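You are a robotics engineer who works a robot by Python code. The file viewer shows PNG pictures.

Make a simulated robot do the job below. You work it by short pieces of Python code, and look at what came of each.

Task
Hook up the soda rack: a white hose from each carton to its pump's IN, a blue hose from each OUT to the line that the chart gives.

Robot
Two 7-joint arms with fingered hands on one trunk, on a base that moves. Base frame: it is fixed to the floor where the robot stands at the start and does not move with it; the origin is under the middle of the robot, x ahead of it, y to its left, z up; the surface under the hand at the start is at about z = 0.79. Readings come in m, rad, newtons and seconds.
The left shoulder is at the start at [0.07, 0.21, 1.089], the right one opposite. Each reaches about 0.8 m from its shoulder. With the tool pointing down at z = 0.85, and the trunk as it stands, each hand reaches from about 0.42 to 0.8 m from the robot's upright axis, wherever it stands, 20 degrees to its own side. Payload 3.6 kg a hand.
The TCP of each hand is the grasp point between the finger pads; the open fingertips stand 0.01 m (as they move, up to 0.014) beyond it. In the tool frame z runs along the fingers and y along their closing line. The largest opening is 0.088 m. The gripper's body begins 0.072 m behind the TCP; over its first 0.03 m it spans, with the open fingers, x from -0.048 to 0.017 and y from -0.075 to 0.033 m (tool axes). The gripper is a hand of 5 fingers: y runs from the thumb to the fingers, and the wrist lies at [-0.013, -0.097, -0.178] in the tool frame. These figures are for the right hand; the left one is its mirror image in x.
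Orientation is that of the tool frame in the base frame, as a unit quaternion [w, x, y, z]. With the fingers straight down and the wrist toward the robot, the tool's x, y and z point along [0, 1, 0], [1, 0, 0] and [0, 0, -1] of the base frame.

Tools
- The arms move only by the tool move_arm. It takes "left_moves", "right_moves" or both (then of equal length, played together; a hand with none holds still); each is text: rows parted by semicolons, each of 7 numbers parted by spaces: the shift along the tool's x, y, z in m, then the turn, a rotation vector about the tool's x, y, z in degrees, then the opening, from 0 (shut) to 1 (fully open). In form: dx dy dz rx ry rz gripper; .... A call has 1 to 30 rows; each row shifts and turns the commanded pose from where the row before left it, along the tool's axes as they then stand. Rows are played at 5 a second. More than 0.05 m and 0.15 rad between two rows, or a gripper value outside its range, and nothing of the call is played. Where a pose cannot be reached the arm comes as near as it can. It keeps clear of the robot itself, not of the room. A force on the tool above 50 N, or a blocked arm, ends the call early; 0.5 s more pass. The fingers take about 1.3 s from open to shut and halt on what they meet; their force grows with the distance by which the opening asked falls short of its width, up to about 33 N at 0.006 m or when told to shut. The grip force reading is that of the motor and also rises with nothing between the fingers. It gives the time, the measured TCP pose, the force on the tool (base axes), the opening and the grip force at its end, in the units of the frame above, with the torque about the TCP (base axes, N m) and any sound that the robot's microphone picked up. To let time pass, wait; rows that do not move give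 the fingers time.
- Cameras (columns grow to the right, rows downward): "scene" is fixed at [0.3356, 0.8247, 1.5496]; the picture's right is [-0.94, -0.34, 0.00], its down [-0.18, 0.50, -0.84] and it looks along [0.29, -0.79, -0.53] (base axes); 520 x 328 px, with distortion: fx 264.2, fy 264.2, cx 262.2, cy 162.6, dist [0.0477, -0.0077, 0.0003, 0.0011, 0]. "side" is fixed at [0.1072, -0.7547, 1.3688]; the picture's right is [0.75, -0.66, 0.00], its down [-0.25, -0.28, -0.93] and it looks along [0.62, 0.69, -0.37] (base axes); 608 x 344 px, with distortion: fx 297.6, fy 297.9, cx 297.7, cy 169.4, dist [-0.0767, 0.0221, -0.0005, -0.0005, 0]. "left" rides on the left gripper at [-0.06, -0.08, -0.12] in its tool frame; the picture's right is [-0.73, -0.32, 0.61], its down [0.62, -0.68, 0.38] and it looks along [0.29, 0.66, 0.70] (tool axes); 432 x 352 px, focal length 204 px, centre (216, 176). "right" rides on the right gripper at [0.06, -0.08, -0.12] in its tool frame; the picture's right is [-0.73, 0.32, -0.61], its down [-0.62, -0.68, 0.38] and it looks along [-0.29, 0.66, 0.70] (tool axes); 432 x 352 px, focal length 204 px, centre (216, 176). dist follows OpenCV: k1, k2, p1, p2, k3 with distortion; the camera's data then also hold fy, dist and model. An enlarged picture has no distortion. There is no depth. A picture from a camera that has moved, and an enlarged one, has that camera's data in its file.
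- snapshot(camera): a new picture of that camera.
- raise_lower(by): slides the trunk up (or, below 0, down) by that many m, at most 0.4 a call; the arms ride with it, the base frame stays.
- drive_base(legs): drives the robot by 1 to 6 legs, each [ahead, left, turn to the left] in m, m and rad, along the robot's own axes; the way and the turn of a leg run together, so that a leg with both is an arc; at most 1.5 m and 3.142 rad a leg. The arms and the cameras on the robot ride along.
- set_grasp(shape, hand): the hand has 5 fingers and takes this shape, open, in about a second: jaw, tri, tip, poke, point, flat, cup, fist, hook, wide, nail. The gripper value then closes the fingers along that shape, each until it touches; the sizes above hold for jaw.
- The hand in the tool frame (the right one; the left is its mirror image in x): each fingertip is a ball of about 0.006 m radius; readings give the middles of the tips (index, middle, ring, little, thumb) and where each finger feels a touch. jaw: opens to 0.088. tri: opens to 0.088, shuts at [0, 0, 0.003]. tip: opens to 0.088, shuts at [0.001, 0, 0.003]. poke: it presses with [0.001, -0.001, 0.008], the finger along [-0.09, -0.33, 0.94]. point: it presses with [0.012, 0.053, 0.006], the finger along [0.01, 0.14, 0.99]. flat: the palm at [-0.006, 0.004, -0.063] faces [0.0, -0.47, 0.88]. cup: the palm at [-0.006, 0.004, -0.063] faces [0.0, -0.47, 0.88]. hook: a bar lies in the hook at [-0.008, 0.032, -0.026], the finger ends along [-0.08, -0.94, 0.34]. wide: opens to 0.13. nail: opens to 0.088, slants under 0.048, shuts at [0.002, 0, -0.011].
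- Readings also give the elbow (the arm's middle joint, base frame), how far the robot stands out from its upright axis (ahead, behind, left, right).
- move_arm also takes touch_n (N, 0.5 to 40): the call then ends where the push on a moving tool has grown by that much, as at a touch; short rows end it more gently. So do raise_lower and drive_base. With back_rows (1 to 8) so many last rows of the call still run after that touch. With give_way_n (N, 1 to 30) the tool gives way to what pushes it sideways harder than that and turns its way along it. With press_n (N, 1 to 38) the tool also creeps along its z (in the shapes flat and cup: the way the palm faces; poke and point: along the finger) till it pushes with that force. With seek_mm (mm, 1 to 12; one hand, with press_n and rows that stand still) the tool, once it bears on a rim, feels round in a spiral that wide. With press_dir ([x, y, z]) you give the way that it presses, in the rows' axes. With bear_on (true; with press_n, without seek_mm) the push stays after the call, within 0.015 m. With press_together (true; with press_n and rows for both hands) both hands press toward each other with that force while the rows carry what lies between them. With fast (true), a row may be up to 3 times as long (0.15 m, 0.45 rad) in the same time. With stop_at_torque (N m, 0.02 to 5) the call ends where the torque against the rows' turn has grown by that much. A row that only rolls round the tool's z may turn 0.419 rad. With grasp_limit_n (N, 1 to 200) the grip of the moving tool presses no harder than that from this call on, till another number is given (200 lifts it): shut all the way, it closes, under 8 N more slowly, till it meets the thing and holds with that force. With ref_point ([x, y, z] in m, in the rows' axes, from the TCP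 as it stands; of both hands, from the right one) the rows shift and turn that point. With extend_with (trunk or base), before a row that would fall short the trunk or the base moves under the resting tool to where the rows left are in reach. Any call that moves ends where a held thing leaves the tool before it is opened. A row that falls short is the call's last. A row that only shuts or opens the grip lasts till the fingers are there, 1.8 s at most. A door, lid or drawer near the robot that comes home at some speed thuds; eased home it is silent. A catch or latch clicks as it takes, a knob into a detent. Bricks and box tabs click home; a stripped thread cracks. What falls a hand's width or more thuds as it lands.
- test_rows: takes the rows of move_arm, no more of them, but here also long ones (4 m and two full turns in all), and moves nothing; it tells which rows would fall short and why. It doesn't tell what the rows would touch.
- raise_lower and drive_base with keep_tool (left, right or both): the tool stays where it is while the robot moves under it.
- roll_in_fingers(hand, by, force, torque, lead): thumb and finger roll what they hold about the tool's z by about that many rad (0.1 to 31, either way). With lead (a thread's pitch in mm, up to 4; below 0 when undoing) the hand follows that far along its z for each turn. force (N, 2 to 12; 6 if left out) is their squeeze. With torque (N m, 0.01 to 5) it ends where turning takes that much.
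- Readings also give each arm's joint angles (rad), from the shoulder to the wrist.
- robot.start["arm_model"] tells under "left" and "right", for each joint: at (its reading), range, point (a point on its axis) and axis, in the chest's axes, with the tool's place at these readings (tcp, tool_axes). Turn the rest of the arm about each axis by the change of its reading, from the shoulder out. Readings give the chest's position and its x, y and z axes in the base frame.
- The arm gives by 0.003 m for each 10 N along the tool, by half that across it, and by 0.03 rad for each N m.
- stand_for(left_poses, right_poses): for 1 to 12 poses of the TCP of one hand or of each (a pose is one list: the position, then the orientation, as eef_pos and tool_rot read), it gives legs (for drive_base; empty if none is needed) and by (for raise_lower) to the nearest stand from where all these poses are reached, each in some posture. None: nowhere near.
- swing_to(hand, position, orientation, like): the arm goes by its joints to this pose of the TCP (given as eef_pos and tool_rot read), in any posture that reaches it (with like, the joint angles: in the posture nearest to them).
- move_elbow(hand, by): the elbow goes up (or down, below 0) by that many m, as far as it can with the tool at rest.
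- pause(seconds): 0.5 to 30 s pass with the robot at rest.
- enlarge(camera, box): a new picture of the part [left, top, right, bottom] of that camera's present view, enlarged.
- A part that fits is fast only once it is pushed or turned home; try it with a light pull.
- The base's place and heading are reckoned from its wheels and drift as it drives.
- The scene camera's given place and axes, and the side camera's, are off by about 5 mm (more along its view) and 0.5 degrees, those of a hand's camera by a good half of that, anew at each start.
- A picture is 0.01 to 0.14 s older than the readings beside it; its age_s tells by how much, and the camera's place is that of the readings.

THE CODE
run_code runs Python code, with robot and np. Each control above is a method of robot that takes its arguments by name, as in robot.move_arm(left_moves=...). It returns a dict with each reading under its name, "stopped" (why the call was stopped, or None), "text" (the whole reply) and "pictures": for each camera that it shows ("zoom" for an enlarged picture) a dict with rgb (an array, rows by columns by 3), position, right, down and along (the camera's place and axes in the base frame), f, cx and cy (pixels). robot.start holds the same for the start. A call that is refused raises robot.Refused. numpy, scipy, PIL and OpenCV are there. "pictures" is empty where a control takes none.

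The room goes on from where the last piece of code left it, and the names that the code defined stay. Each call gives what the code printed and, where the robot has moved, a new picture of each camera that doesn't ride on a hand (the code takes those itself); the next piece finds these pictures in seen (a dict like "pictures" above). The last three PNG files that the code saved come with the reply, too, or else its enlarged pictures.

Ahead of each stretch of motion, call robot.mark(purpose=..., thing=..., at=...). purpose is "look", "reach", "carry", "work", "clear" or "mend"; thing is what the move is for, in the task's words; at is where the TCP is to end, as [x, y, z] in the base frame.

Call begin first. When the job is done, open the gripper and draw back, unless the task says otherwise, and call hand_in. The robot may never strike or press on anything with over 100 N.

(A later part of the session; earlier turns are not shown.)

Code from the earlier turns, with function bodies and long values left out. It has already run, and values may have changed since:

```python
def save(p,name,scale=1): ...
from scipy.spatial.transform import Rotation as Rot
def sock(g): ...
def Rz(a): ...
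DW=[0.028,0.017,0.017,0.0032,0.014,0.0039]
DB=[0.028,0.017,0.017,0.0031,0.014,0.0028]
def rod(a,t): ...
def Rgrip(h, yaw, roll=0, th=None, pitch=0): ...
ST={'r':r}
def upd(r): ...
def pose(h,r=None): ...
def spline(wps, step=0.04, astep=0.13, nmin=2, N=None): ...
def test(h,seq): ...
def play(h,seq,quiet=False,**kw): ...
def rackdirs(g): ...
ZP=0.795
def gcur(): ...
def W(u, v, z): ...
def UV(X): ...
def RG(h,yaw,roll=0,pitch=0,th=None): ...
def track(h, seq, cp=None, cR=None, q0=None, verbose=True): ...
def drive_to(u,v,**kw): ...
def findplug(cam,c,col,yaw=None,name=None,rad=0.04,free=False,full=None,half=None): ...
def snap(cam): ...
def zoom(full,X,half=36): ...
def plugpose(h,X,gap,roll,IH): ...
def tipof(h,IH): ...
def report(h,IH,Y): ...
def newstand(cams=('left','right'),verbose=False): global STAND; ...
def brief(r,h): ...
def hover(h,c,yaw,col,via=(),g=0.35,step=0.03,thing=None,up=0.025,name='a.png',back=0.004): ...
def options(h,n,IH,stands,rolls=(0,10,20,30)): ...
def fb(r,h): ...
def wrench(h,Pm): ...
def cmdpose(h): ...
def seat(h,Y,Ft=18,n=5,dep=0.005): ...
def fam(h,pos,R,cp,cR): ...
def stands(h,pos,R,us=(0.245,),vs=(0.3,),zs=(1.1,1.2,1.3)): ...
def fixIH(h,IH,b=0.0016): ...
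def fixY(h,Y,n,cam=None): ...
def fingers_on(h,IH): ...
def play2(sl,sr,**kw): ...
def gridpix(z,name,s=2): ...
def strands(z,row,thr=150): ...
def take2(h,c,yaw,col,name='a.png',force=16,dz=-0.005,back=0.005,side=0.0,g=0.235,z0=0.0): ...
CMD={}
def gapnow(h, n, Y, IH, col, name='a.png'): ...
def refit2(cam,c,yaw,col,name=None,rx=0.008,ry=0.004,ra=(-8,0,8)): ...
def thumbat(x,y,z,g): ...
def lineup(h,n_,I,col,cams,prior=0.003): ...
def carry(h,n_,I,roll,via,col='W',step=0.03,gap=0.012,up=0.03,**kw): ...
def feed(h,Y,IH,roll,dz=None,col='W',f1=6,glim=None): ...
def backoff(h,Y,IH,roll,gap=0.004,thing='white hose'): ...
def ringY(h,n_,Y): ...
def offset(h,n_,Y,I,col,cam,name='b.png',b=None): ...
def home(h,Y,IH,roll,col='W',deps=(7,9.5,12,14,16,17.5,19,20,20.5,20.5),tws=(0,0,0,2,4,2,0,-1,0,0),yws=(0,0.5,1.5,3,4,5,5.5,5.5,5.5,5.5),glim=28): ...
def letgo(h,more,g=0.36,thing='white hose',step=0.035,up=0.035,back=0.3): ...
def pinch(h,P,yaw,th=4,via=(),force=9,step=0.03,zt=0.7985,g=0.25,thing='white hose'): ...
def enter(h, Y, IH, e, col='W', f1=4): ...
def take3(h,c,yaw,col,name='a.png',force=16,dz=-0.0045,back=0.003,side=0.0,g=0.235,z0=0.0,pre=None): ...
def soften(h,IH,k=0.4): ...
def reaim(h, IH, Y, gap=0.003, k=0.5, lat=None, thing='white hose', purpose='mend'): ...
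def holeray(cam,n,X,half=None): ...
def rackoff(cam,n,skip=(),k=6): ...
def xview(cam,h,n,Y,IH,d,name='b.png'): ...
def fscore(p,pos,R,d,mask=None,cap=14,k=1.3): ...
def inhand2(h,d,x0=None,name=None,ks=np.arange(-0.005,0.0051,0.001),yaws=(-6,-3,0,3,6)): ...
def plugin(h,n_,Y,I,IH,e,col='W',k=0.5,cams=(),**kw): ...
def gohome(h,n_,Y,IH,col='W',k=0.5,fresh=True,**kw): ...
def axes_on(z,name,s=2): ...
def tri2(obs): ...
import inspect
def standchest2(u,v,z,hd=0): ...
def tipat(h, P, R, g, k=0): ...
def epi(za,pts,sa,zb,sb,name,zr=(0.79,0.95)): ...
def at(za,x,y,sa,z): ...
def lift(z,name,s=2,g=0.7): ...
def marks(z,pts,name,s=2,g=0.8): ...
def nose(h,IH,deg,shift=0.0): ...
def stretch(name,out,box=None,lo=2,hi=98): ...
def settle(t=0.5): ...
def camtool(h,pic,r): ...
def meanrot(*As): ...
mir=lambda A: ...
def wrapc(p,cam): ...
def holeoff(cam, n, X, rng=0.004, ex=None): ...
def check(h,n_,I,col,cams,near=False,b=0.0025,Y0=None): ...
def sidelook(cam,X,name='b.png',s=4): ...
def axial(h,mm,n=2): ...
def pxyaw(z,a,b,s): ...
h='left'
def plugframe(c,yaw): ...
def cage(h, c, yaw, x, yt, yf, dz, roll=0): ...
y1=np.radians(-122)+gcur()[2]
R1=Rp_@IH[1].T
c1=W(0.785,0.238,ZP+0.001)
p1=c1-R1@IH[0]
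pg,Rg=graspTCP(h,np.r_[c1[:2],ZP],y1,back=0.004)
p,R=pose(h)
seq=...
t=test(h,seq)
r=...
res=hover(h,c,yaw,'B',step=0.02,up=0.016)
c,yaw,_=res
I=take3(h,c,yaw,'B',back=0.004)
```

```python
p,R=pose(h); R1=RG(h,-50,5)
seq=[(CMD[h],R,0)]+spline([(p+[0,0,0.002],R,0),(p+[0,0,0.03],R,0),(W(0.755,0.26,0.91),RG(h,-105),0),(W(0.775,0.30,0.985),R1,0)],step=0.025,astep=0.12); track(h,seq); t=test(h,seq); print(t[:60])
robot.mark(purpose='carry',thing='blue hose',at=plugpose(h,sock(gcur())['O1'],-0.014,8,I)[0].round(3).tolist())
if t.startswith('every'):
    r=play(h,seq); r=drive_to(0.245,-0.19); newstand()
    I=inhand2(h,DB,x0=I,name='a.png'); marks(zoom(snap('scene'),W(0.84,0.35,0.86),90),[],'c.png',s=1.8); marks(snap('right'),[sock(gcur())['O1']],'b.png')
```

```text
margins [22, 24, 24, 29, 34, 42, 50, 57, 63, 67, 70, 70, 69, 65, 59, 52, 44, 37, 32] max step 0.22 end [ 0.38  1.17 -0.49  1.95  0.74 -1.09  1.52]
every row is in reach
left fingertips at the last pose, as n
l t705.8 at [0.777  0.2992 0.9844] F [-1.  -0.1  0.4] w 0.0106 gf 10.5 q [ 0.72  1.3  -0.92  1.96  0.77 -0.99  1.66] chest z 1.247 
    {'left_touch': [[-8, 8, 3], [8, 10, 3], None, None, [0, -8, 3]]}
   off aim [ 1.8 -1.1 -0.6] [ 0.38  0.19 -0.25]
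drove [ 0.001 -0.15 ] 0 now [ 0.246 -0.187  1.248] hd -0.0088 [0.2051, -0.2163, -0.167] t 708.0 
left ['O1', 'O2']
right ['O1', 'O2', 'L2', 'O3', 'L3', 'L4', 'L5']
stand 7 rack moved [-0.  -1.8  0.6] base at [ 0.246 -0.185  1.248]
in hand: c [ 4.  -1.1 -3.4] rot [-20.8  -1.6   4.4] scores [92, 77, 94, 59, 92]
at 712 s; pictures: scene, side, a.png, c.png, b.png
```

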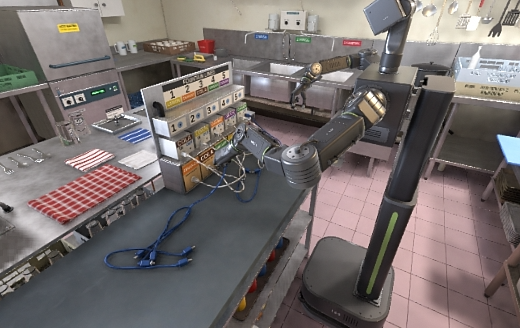

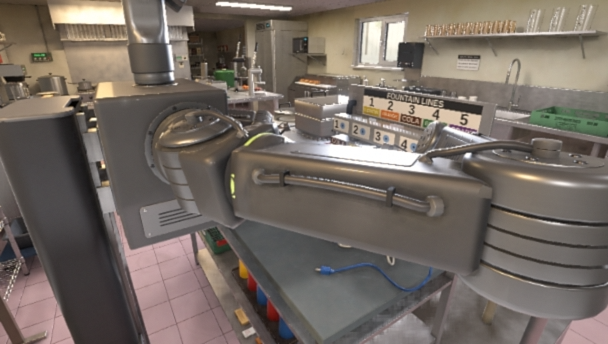

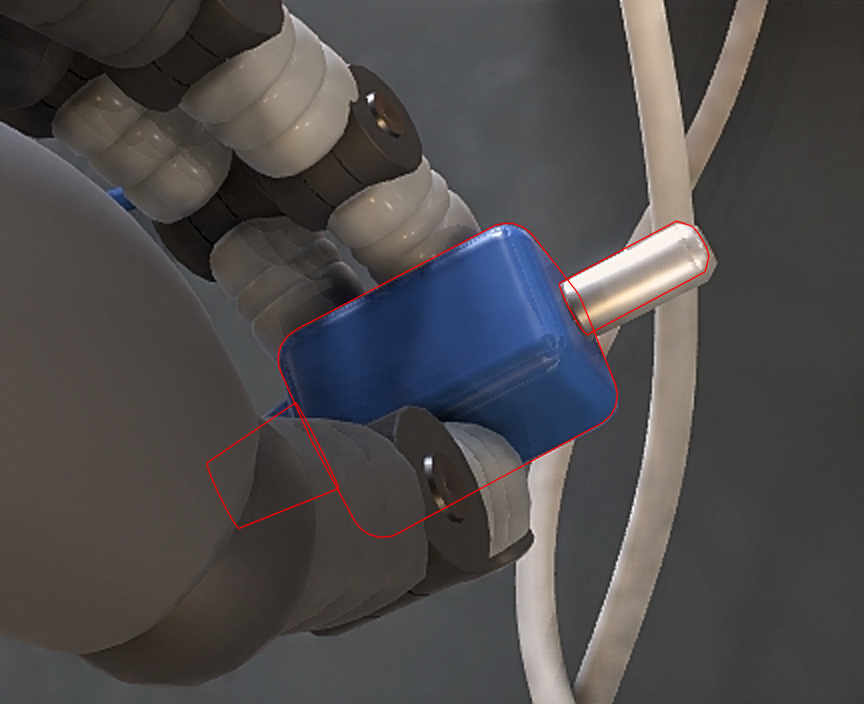

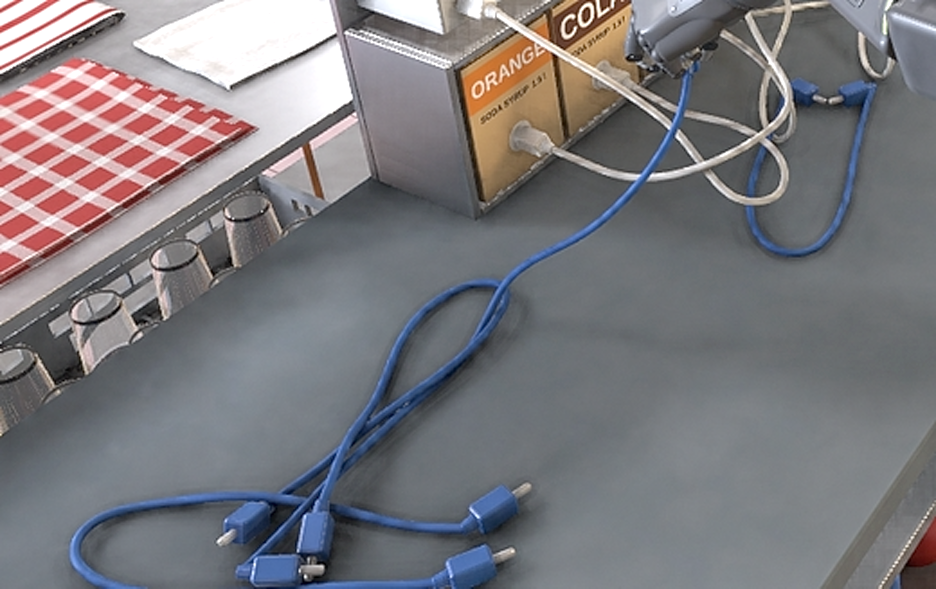

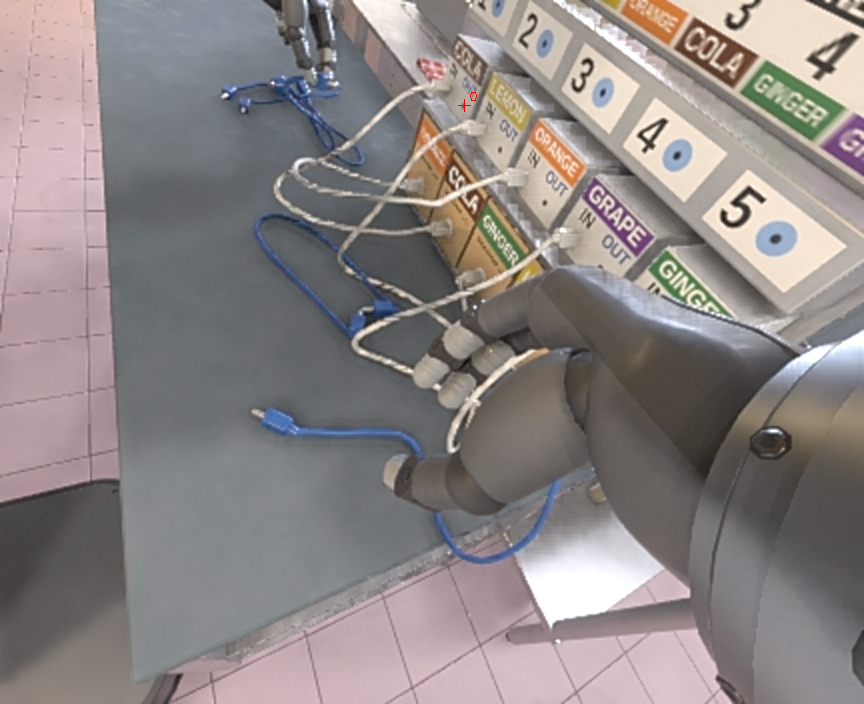

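```python
brief(ST['r'],h); R0=Rgrip(h,0).T
for ro,pi_ in [(-15,-10),(-5,-12),(-20,-18)]:
    I2=inhand2(h,DB,x0=(R0@np.array([0.004,-0.001,-0.003]),R0@rod([0,1,0],np.radians(pi_))@rod([1,0,0],np.radians(ro))),name='a.png' if ro==-15 else 'b.png',ks=np.arange(-0.002,0.0021,0.001),yaws=(-3,0,3)); fingers_on(h,fixIH(h,I2,0.001))
    if ro==-15: I=I2
marks(zoom(snap('right'),pose(h)[0],36),[],'c.png',s=2)
```

```text
l t708.0 at [0.7771 0.1509 0.9853] F [ 0.6  0.5 -0.3] w 0.0109 gf 11.2 q [ 0.72  1.3  -0.92  1.96  0.77 -0.99  1.67] chest z 1.248 
    {'left_touch': [[-6, 8, 4], [7, 9, 2], None, None, [0, -9, 3]]}
in hand: c [ 3.9 -1.8 -2.7] rot [ -6.  -16.1  -6. ] scores [93, 93, 93, 83, 79]
   tips in plug frame (index,middle,thumb) [[2.3, 12.8, 4.4], [-11.0, 11.9, 3.0], [-1.8, -10.8, 1.0]]
in hand: c [ 3.9 -1.7 -2.7] rot [ -4.2 -16.3  -6. ] scores [93, 77, 85, 69, 93]
   tips in plug frame (index,middle,thumb) [[2.2, 12.9, 4.1], [-11.0, 11.8, 2.7], [-1.8, -10.9, 1.4]]
in hand: c [ 3.7 -2.4 -1.8] rot [-12.5 -18.1  -8.5] scores [80, 90, 90, 71, 84]
   tips in plug frame (index,middle,thumb) [[1.9, 13.1, 5.1], [-11.3, 11.9, 4.0], [-1.7, -10.1, -0.9]]
at 712 s; pictures: a.png, b.png, c.png
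```

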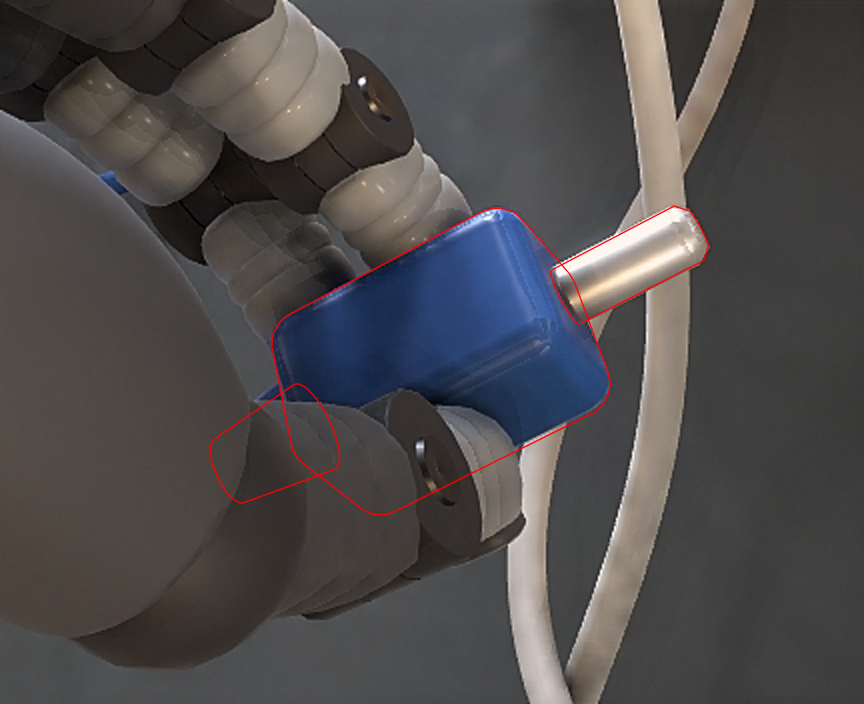

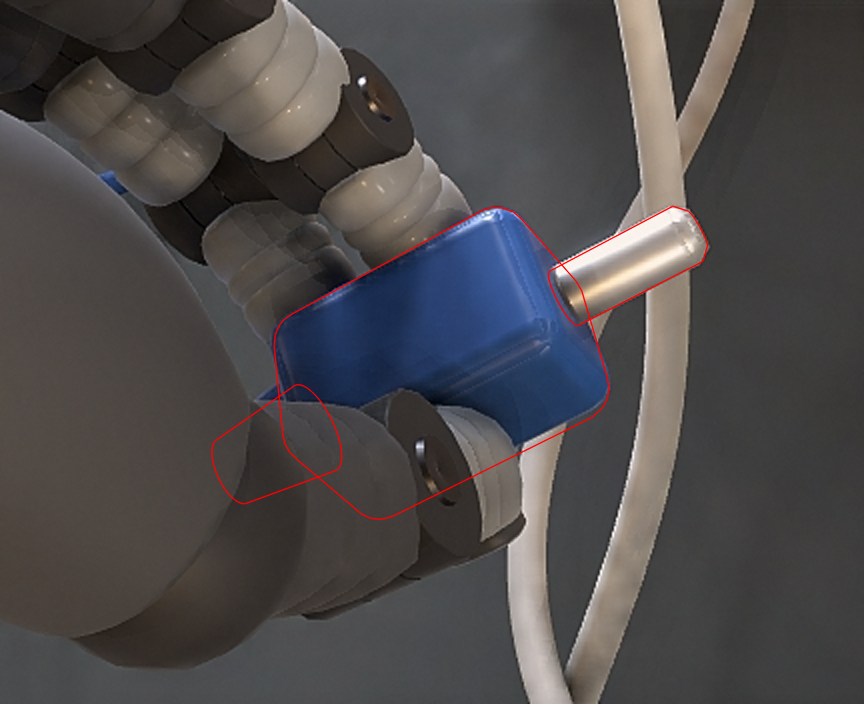

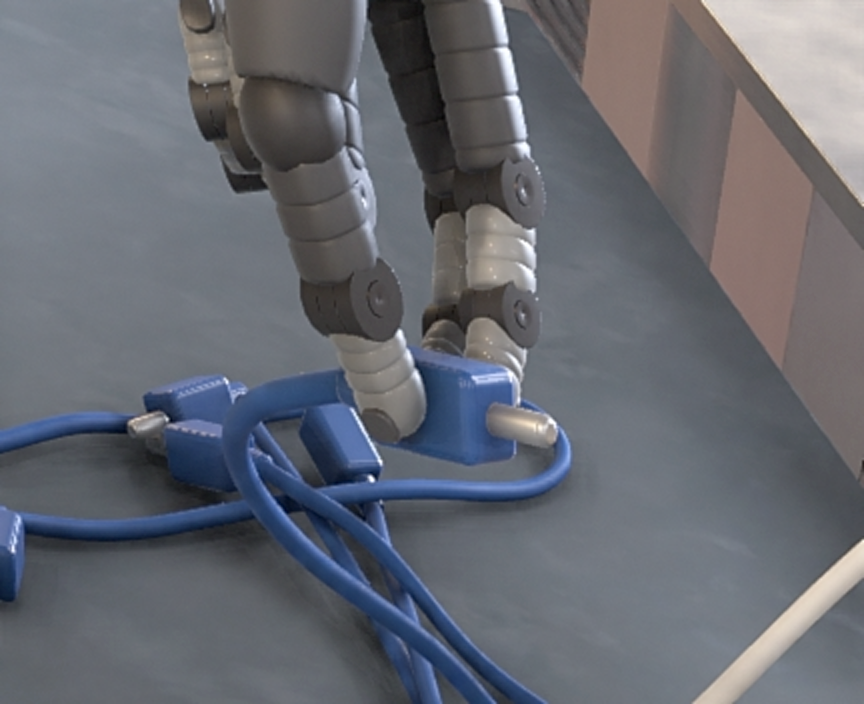

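```python
n_='O1'; IH=fixIH(h,I,0.001); IHs=soften(h,IH,0.7); IHs=(IH[0],IHs[1]); X=sock(gcur())[n_]; nn,l=rackdirs(gcur())
def tippose(h,X,gap,roll,IH,IHs):
    # hand turned as for IHs, true tip on the socket's axis
    _,R1=plugpose(h,X,gap,roll,IHs); return X-rackdirs(gcur())[0]*gap-R1@(IH[0]+0.028*IH[1][:,0]),R1
p1,R1=tippose(h,X,0.008,4,IH,IHs); p,R=pose(h); print('camera u',UV(p1+R1@np.array([-0.06,-0.08,-0.12])).round(3),np.degrees(Rot.from_matrix(RG(h,0).T@R1).as_rotvec()).round(1))
seq=spline([(p,R,0),(W(0.85,0.125,1.01),Rot.from_matrix([R,R1,R1]).mean().as_matrix(),0),(p1-nn*0.02+[0,0,0.005],R1,0),(p1,R1,0)],step=0.022,astep=0.1); track(h,seq); t=test(h,seq); print(t[:60])
if t.startswith('every'):
    r=play(h,seq); I,IH,Y,e=check(h,n_,I,'B',('right',))
```

```text
camera u [0.973 0.044 1.114] [-3.6 11.4 -2.5]
margins [39, 32, 28, 24, 22, 22, 19, 16, 14, 12, 12, 14, 14] max step 0.39 end [ 1.66  0.24 -2.41  0.71  1.52 -1.27  2.29]
every row is in reach
left fingertips at the last pose, as n
l t716.3 at [0.9417 0.1288 0.9857] F [0.4 0.3 0.2] w 0.0114 gf 11.2 q [ 1.58  0.32 -2.12  0.74  1.25 -1.36  2.29] chest z 1.25 
    {'left_touch': [[-7, 8, 4], [8, 9, 2], None, None, [-1, -9, 3]]}
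   off aim [-0.1  0.7  0.2] [-0.05 -0.21 -0.11]
in hand: c [ 5.3 -1.9 -2.5] rot [  0.4 -23.2  -4.4] scores [88, 86, 86, 87, 87]
   own hole [4.2 1.4 1.3] 0.103
   rack right ['O1', 'O2', 'L2'] [-1.  -1.8 -1.3] res 0.5
xview right shift -0.7 nose down -0.4 tip sd 0.8 score 40 median 26
   tips in plug frame (index,middle,thumb) [[2.1, 13.7, 1.1], [-13.1, 13.5, 1.7], [-3.2, -11.4, 0.1]]
tip-socket [-11.2  -1.5   3.8] axis deg [-1.6 12.1]
at 718 s; pictures: scene, side, a.png, b.png, c.png
```

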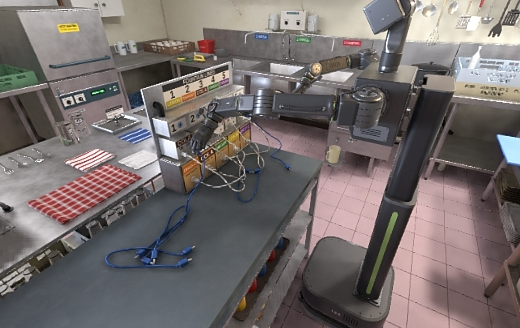

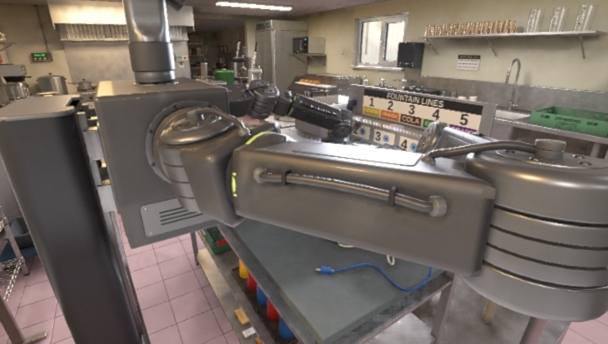

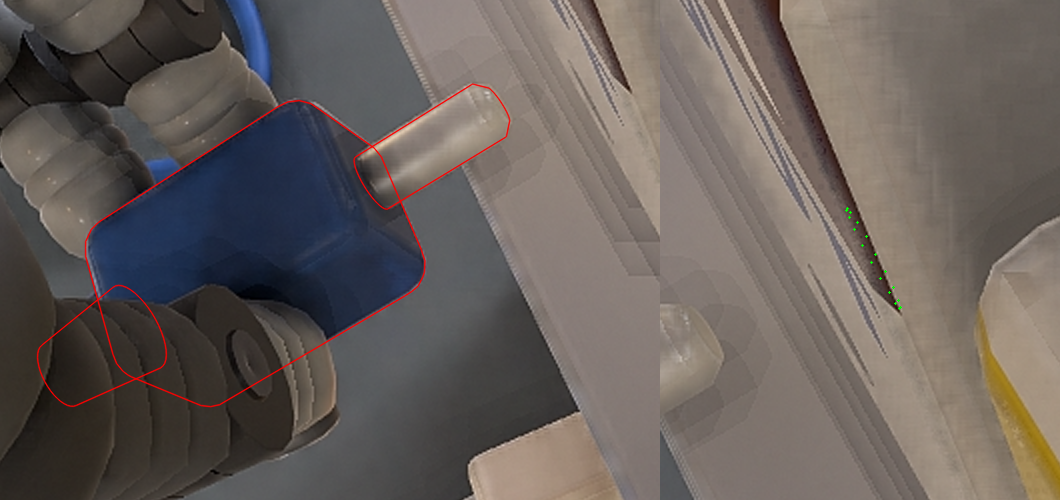

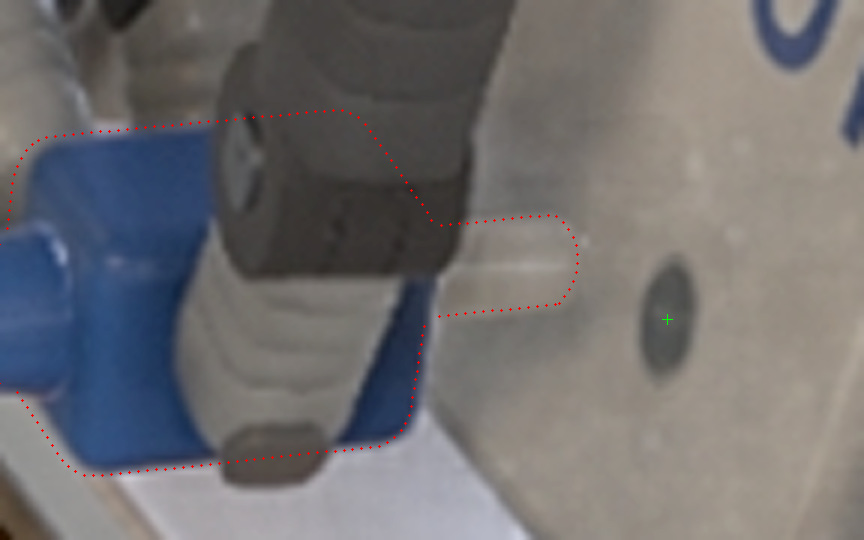

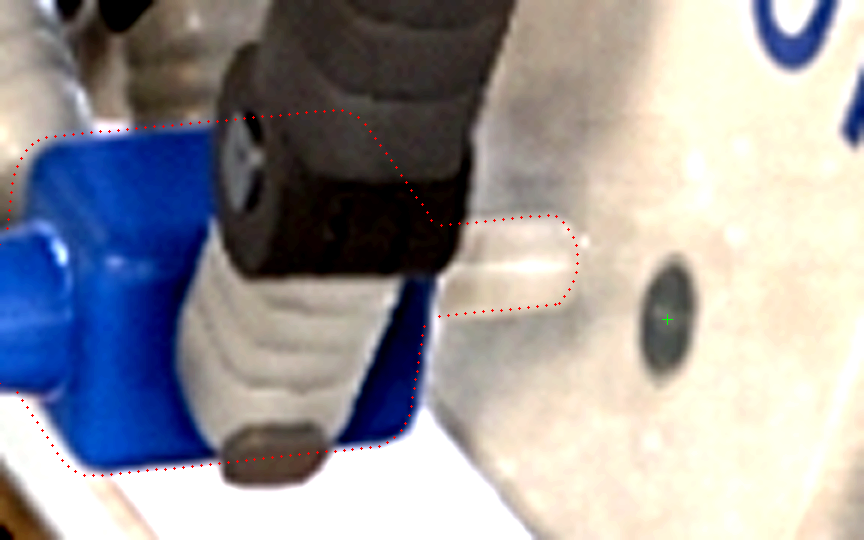

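```python
src=inspect.getsource(holeoff).replace("rng=0.004","rng=0.0026"); exec(src)
I,IH,Y,e=check(h,n_,I,'B',('right',)); print(UV(snap(h)['position']).round(4))
```

```text
in hand: c [ 5.3 -1.2 -3.7] rot [  0.2 -26.   -7.1] scores [86, 86, 86, 86, 86]
   own hole [ 0.5 -0.7 -0.4] 0.086
   rack right ['O1', 'O2', 'L2'] [-1.  -1.8 -1.3] res 0.5
xview right shift 2.2 nose down 1.8 tip sd 0.8 score 41 median 27
   tips in plug frame (index,middle,thumb) [[3.5, 11.7, 4.6], [-11.7, 11.1, 5.4], [-1.2, -13.5, 3.3]]
tip-socket [-8.4  2.1  2.3] axis deg [-3.2 13. ]
[0.9745 0.0412 1.1201]
at 718 s; pictures: a.png, b.png, c.png
```

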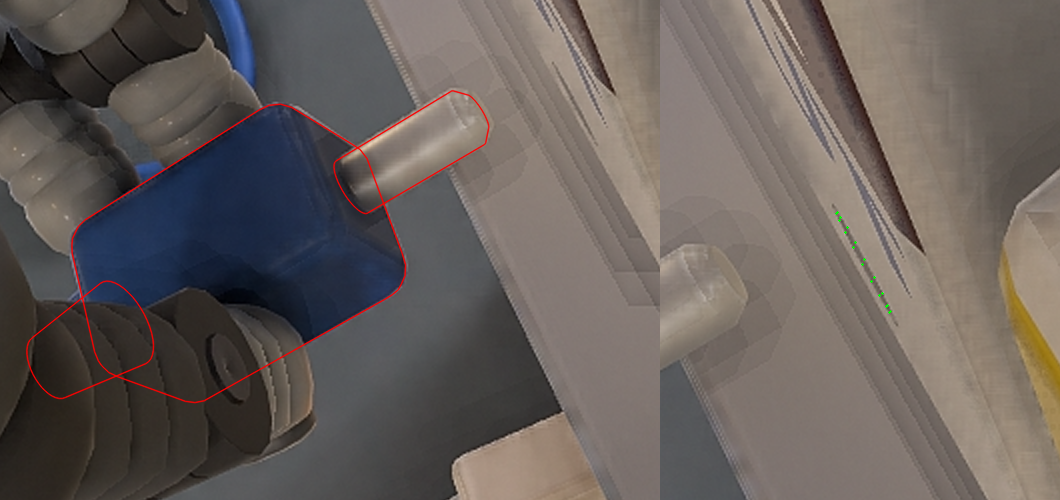

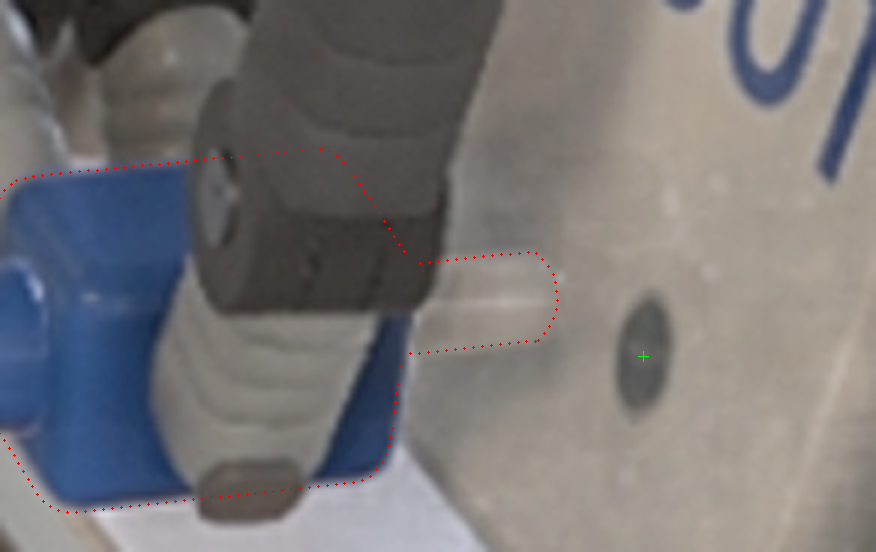

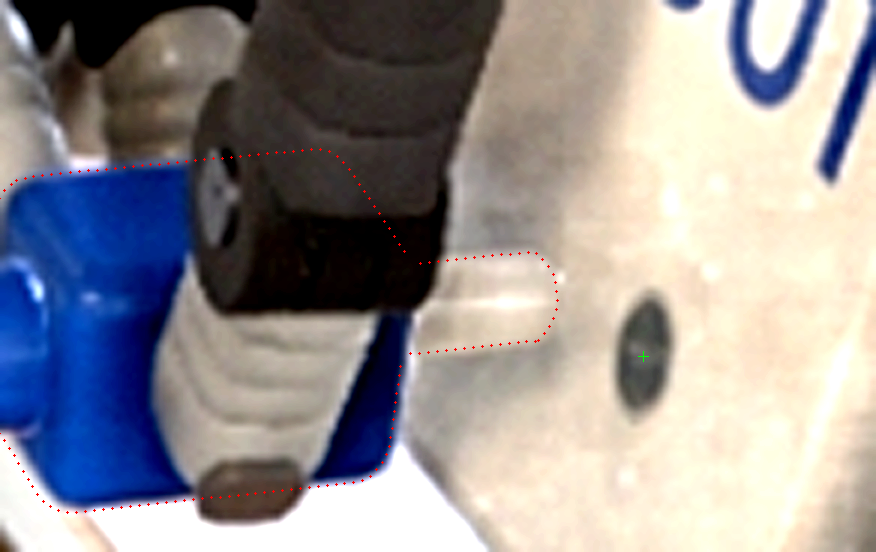

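```python
p,R=pose(h); tp,Rp=tipof(h,IH); A=Rz(gcur()[2]); T=rod(l,np.radians(-1.2))@rod(np.array([0,0,1.]),np.radians(1.0))
mk=lambda d:(Y+A@np.array(d)*0.001+T@(p-tp),T@R,0)
seq=[(p,R,0),mk([-5.5,0.7,0]),mk([-3,0.1,-0.8]),mk([-0.8,0,-0.4]),mk([1.5,0,0.1]),mk([3.6,0,0.4])]
robot.mark(purpose='work',thing='blue hose',at=(seq[-1][0]+nn*0.012).round(3).tolist())
r=play(h,seq,quiet=True,touch_n=4); print(fb(r,h)); report(h,IH,Y); print(UV(snap(h)['position']).round(4))
sidelook('right',Y,'b.png',s=5); marks(zoom(snap(h),Y-nn*0.016,50),[],'a.png')
```

```text
F [-1.8  0.8  0.3] T [ 0.02  0.01 -0.02] gf 15.6 heard None stopped in row 5 (left hand): the force on the too
tip-socket [ 4.  -1.   1.1] axis deg [-2.2 14. ]
[0.986  0.038  1.1188]
at 720 s; pictures: scene, side, b.png, a.png
```

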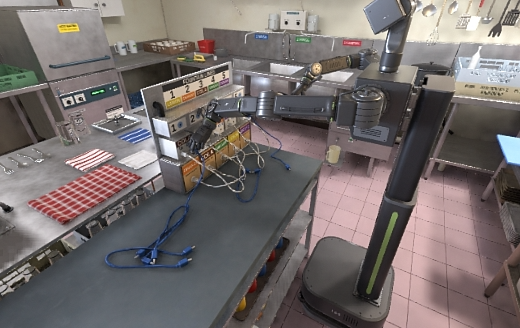

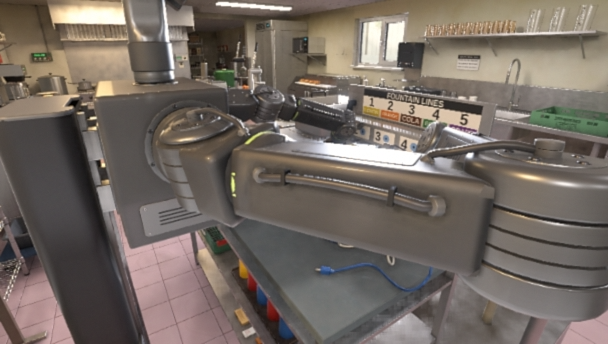

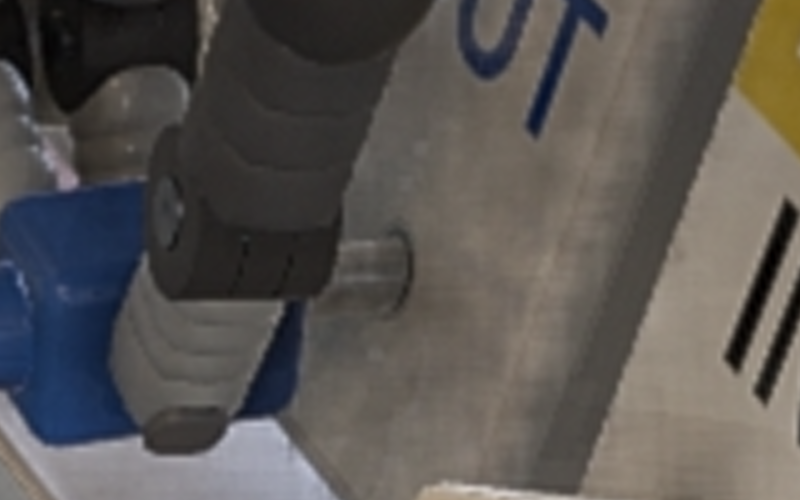

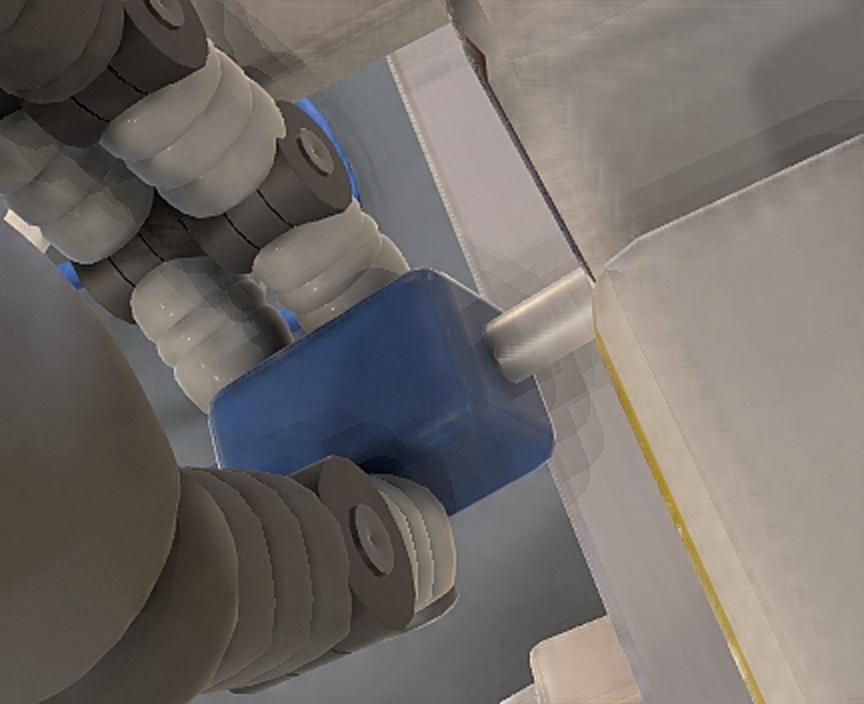

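```python
p,R=pose(h); tp,Rp=tipof(h,IH); cen=tp-0.028*Rp[:,0]; 
# the tip is known to be in the hole: take the reading's noise out
dv=np.array([0,0,0.0068])+l*0.028*np.sin(np.radians(-2.2))+nn*0.0022
seq=[(p,R,0)]+[(cen+dv*k+rod(l,np.radians(-9*k2))@(p-cen),rod(l,np.radians(-9*k2))@R,0) for k,k2 in[(0.25,0.1),(0.5,0.25),(0.75,0.5),(0.92,0.75),(1,1),(1,1)]]
r=play(h,seq,quiet=True); print(fb(r,h))
I=inhand2(h,DB,x0=(R0@np.array([0.004,-0.001,-0.003]),R0@rod([0,1,0],np.radians(-5))),name='a.png',ks=np.arange(-0.003,0.0031,0.001)); fingers_on(h,fixIH(h,I,0.001)); report(h,fixIH(h,I,0.001),Y)
sidelook('right',Y,'b.png',s=5)
```

```text
F [-2.8  1.9 -4.1] T [ 0.03  0.08 -0.01] gf 15.7 heard None 
in hand: c [ 3.4 -0.7 -5.7] rot [  1.1 -10.6  -5.5] scores [75, 75, 70, 74, 60]
   tips in plug frame (index,middle,thumb) [[3.4, 12.1, 5.9], [-10.5, 12.4, 3.2], [-2.1, -11.6, 3.6]]
tip-socket [ 2.5 -0.9  0.3] axis deg [-0.9  9. ]
at 721 s; pictures: scene, side, a.png, b.png
```

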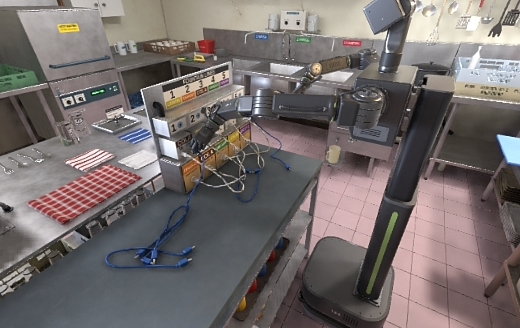

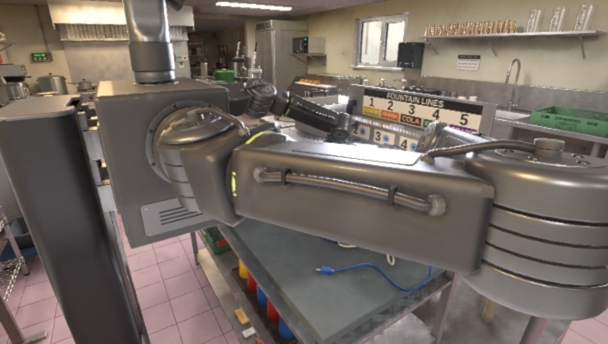

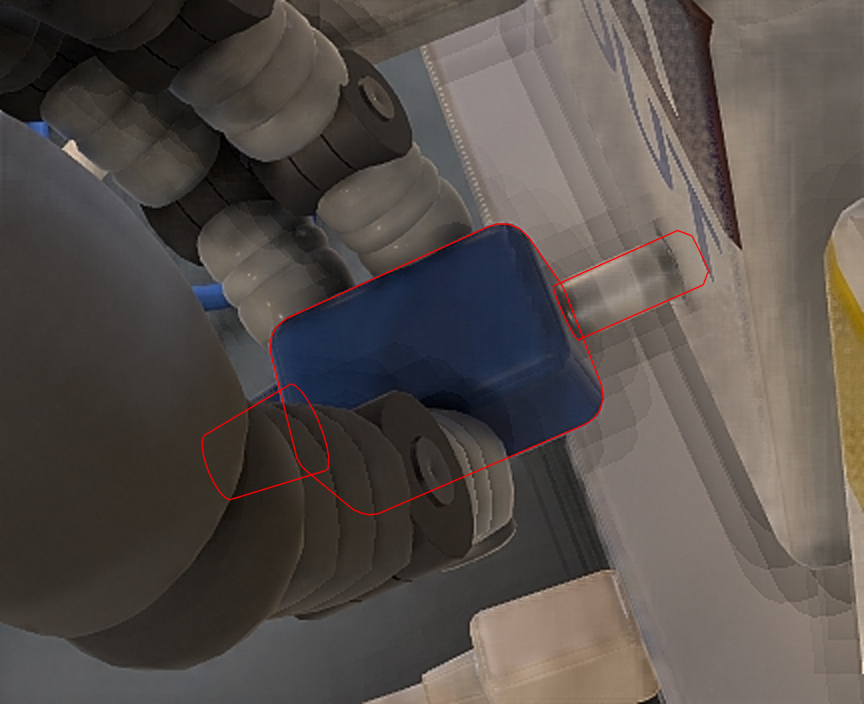

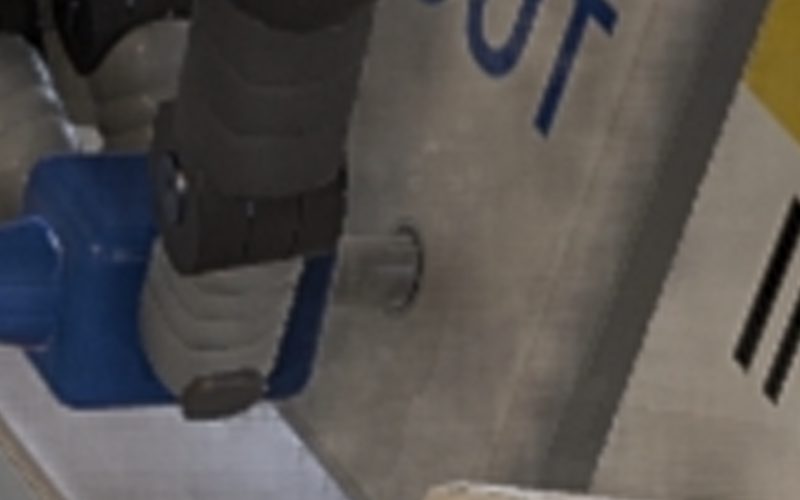

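```python
import inspect
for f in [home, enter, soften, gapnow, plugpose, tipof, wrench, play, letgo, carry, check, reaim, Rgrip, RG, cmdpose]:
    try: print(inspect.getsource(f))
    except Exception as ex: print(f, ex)
print(DB, DW)
sidelook('right',Y,'b.png'); I2=inhand2(h,DB,x0=I,name='a.png',ks=np.arange(-0.003,0.0021,0.001)); report(h,fixIH(h,I2,0.001),Y)
save(snap('scene'),'c.png',2)
```

```text
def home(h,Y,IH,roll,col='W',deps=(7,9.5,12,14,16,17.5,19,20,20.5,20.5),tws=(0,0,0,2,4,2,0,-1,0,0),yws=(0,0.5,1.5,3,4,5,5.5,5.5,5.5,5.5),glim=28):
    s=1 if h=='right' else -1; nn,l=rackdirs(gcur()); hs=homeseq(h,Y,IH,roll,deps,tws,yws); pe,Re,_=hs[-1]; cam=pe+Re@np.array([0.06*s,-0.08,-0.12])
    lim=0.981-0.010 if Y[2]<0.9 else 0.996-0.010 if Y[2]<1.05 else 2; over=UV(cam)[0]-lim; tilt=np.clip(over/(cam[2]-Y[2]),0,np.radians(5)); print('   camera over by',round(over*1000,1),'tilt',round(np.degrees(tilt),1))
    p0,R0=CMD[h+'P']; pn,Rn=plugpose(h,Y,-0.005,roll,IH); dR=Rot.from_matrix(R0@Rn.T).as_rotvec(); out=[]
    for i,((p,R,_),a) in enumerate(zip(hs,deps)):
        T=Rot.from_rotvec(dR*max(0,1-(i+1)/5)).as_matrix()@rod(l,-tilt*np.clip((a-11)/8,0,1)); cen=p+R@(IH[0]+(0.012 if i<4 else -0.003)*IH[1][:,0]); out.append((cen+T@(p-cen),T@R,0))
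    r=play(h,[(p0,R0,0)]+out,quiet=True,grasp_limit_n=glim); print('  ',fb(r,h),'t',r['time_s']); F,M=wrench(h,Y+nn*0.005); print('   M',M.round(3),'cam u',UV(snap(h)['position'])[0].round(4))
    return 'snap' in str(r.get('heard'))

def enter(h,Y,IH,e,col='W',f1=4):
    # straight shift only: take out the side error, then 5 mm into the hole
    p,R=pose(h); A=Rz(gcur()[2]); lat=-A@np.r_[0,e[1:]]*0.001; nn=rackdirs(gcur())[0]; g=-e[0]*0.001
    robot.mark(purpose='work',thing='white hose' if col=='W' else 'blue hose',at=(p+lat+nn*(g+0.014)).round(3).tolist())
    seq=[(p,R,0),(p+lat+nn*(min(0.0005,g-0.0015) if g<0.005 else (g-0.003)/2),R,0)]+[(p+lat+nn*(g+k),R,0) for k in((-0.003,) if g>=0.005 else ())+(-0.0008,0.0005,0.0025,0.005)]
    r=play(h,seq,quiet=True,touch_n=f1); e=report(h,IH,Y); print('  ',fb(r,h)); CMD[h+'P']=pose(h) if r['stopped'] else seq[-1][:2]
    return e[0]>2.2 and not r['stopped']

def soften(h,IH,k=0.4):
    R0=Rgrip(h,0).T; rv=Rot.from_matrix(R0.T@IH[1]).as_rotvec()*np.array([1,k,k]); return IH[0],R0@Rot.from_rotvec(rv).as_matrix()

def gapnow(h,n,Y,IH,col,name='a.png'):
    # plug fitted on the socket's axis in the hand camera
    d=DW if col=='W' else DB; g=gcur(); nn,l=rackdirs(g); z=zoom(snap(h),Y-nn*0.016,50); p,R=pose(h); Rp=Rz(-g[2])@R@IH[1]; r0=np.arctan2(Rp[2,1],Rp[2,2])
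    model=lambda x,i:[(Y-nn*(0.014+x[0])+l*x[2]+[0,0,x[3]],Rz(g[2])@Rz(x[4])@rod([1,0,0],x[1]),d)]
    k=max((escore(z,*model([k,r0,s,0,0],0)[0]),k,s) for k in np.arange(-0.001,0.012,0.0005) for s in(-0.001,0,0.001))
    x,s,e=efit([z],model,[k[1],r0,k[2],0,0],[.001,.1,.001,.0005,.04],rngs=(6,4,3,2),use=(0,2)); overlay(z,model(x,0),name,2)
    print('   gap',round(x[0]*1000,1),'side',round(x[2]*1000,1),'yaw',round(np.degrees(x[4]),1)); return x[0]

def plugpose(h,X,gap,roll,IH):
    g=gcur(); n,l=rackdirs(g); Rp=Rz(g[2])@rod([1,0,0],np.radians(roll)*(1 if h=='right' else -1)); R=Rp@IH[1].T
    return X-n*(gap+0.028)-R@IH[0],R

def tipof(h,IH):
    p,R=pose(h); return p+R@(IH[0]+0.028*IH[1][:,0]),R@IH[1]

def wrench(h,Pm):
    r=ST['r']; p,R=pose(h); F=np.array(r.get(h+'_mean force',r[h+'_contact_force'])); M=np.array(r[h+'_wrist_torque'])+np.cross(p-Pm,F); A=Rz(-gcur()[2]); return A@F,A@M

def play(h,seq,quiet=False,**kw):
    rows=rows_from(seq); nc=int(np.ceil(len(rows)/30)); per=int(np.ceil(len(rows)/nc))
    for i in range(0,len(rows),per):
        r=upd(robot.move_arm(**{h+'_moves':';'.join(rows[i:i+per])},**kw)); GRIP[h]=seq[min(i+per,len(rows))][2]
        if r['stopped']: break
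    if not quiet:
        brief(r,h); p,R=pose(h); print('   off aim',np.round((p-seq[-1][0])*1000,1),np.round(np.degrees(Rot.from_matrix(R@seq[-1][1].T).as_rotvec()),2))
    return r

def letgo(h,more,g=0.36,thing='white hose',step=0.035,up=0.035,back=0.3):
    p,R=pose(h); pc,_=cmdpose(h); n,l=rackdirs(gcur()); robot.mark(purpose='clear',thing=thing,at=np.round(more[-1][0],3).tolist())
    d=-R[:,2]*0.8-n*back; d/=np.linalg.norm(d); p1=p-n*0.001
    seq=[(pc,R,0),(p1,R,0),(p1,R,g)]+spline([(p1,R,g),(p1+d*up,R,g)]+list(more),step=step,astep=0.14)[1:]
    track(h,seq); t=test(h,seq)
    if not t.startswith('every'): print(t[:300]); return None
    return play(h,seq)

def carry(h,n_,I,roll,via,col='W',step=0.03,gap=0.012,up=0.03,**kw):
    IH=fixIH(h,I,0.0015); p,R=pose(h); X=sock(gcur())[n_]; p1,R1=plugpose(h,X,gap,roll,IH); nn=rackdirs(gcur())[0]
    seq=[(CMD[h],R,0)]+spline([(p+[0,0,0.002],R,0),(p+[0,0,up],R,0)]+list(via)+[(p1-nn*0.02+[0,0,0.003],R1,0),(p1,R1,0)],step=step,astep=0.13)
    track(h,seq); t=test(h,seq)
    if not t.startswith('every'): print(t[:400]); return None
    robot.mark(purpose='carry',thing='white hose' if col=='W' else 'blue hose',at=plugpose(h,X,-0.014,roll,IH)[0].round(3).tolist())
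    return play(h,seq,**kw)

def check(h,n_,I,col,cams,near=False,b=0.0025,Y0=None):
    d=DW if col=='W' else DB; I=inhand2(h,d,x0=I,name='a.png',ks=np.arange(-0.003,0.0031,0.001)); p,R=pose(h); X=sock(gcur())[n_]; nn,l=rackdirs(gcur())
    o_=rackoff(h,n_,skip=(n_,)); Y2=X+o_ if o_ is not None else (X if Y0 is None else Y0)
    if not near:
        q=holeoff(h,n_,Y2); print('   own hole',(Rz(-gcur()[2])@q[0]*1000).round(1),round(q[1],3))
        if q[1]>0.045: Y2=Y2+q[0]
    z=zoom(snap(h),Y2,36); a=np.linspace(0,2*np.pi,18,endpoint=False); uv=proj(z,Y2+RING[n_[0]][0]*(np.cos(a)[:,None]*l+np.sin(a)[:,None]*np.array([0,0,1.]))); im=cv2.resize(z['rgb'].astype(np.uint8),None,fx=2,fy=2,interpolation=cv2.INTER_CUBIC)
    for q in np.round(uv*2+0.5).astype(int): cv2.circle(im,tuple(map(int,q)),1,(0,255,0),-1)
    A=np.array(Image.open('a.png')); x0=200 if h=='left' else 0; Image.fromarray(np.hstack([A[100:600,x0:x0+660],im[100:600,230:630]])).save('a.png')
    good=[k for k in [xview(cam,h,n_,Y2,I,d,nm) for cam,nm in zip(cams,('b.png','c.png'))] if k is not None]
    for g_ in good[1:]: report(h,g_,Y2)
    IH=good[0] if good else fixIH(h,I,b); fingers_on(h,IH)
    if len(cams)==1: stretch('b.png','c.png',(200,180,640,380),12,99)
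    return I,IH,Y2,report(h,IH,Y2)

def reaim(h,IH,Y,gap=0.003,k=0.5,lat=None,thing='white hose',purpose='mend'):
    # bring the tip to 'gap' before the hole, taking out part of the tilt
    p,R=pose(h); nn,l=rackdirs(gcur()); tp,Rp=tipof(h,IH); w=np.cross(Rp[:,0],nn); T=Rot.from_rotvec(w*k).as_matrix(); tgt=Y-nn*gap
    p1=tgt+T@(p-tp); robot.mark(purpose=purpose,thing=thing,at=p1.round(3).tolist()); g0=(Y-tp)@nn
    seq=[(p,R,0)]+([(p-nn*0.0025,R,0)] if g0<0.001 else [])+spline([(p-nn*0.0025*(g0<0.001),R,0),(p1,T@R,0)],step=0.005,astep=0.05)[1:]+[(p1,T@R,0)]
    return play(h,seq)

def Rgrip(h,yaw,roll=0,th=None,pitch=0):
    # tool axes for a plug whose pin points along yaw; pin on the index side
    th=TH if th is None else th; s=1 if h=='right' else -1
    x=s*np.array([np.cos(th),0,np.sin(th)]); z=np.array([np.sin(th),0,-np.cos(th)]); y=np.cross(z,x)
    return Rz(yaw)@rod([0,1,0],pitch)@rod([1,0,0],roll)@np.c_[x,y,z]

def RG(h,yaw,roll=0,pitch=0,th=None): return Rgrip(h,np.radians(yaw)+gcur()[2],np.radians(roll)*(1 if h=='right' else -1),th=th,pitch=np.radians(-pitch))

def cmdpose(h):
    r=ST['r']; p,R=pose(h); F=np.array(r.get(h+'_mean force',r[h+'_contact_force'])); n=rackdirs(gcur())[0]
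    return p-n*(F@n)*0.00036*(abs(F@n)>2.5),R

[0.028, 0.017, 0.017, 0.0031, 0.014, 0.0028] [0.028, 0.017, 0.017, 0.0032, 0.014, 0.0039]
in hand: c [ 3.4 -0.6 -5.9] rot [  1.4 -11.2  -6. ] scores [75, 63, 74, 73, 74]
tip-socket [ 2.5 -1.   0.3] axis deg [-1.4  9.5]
at 721 s; pictures: b.png, a.png, c.png
```

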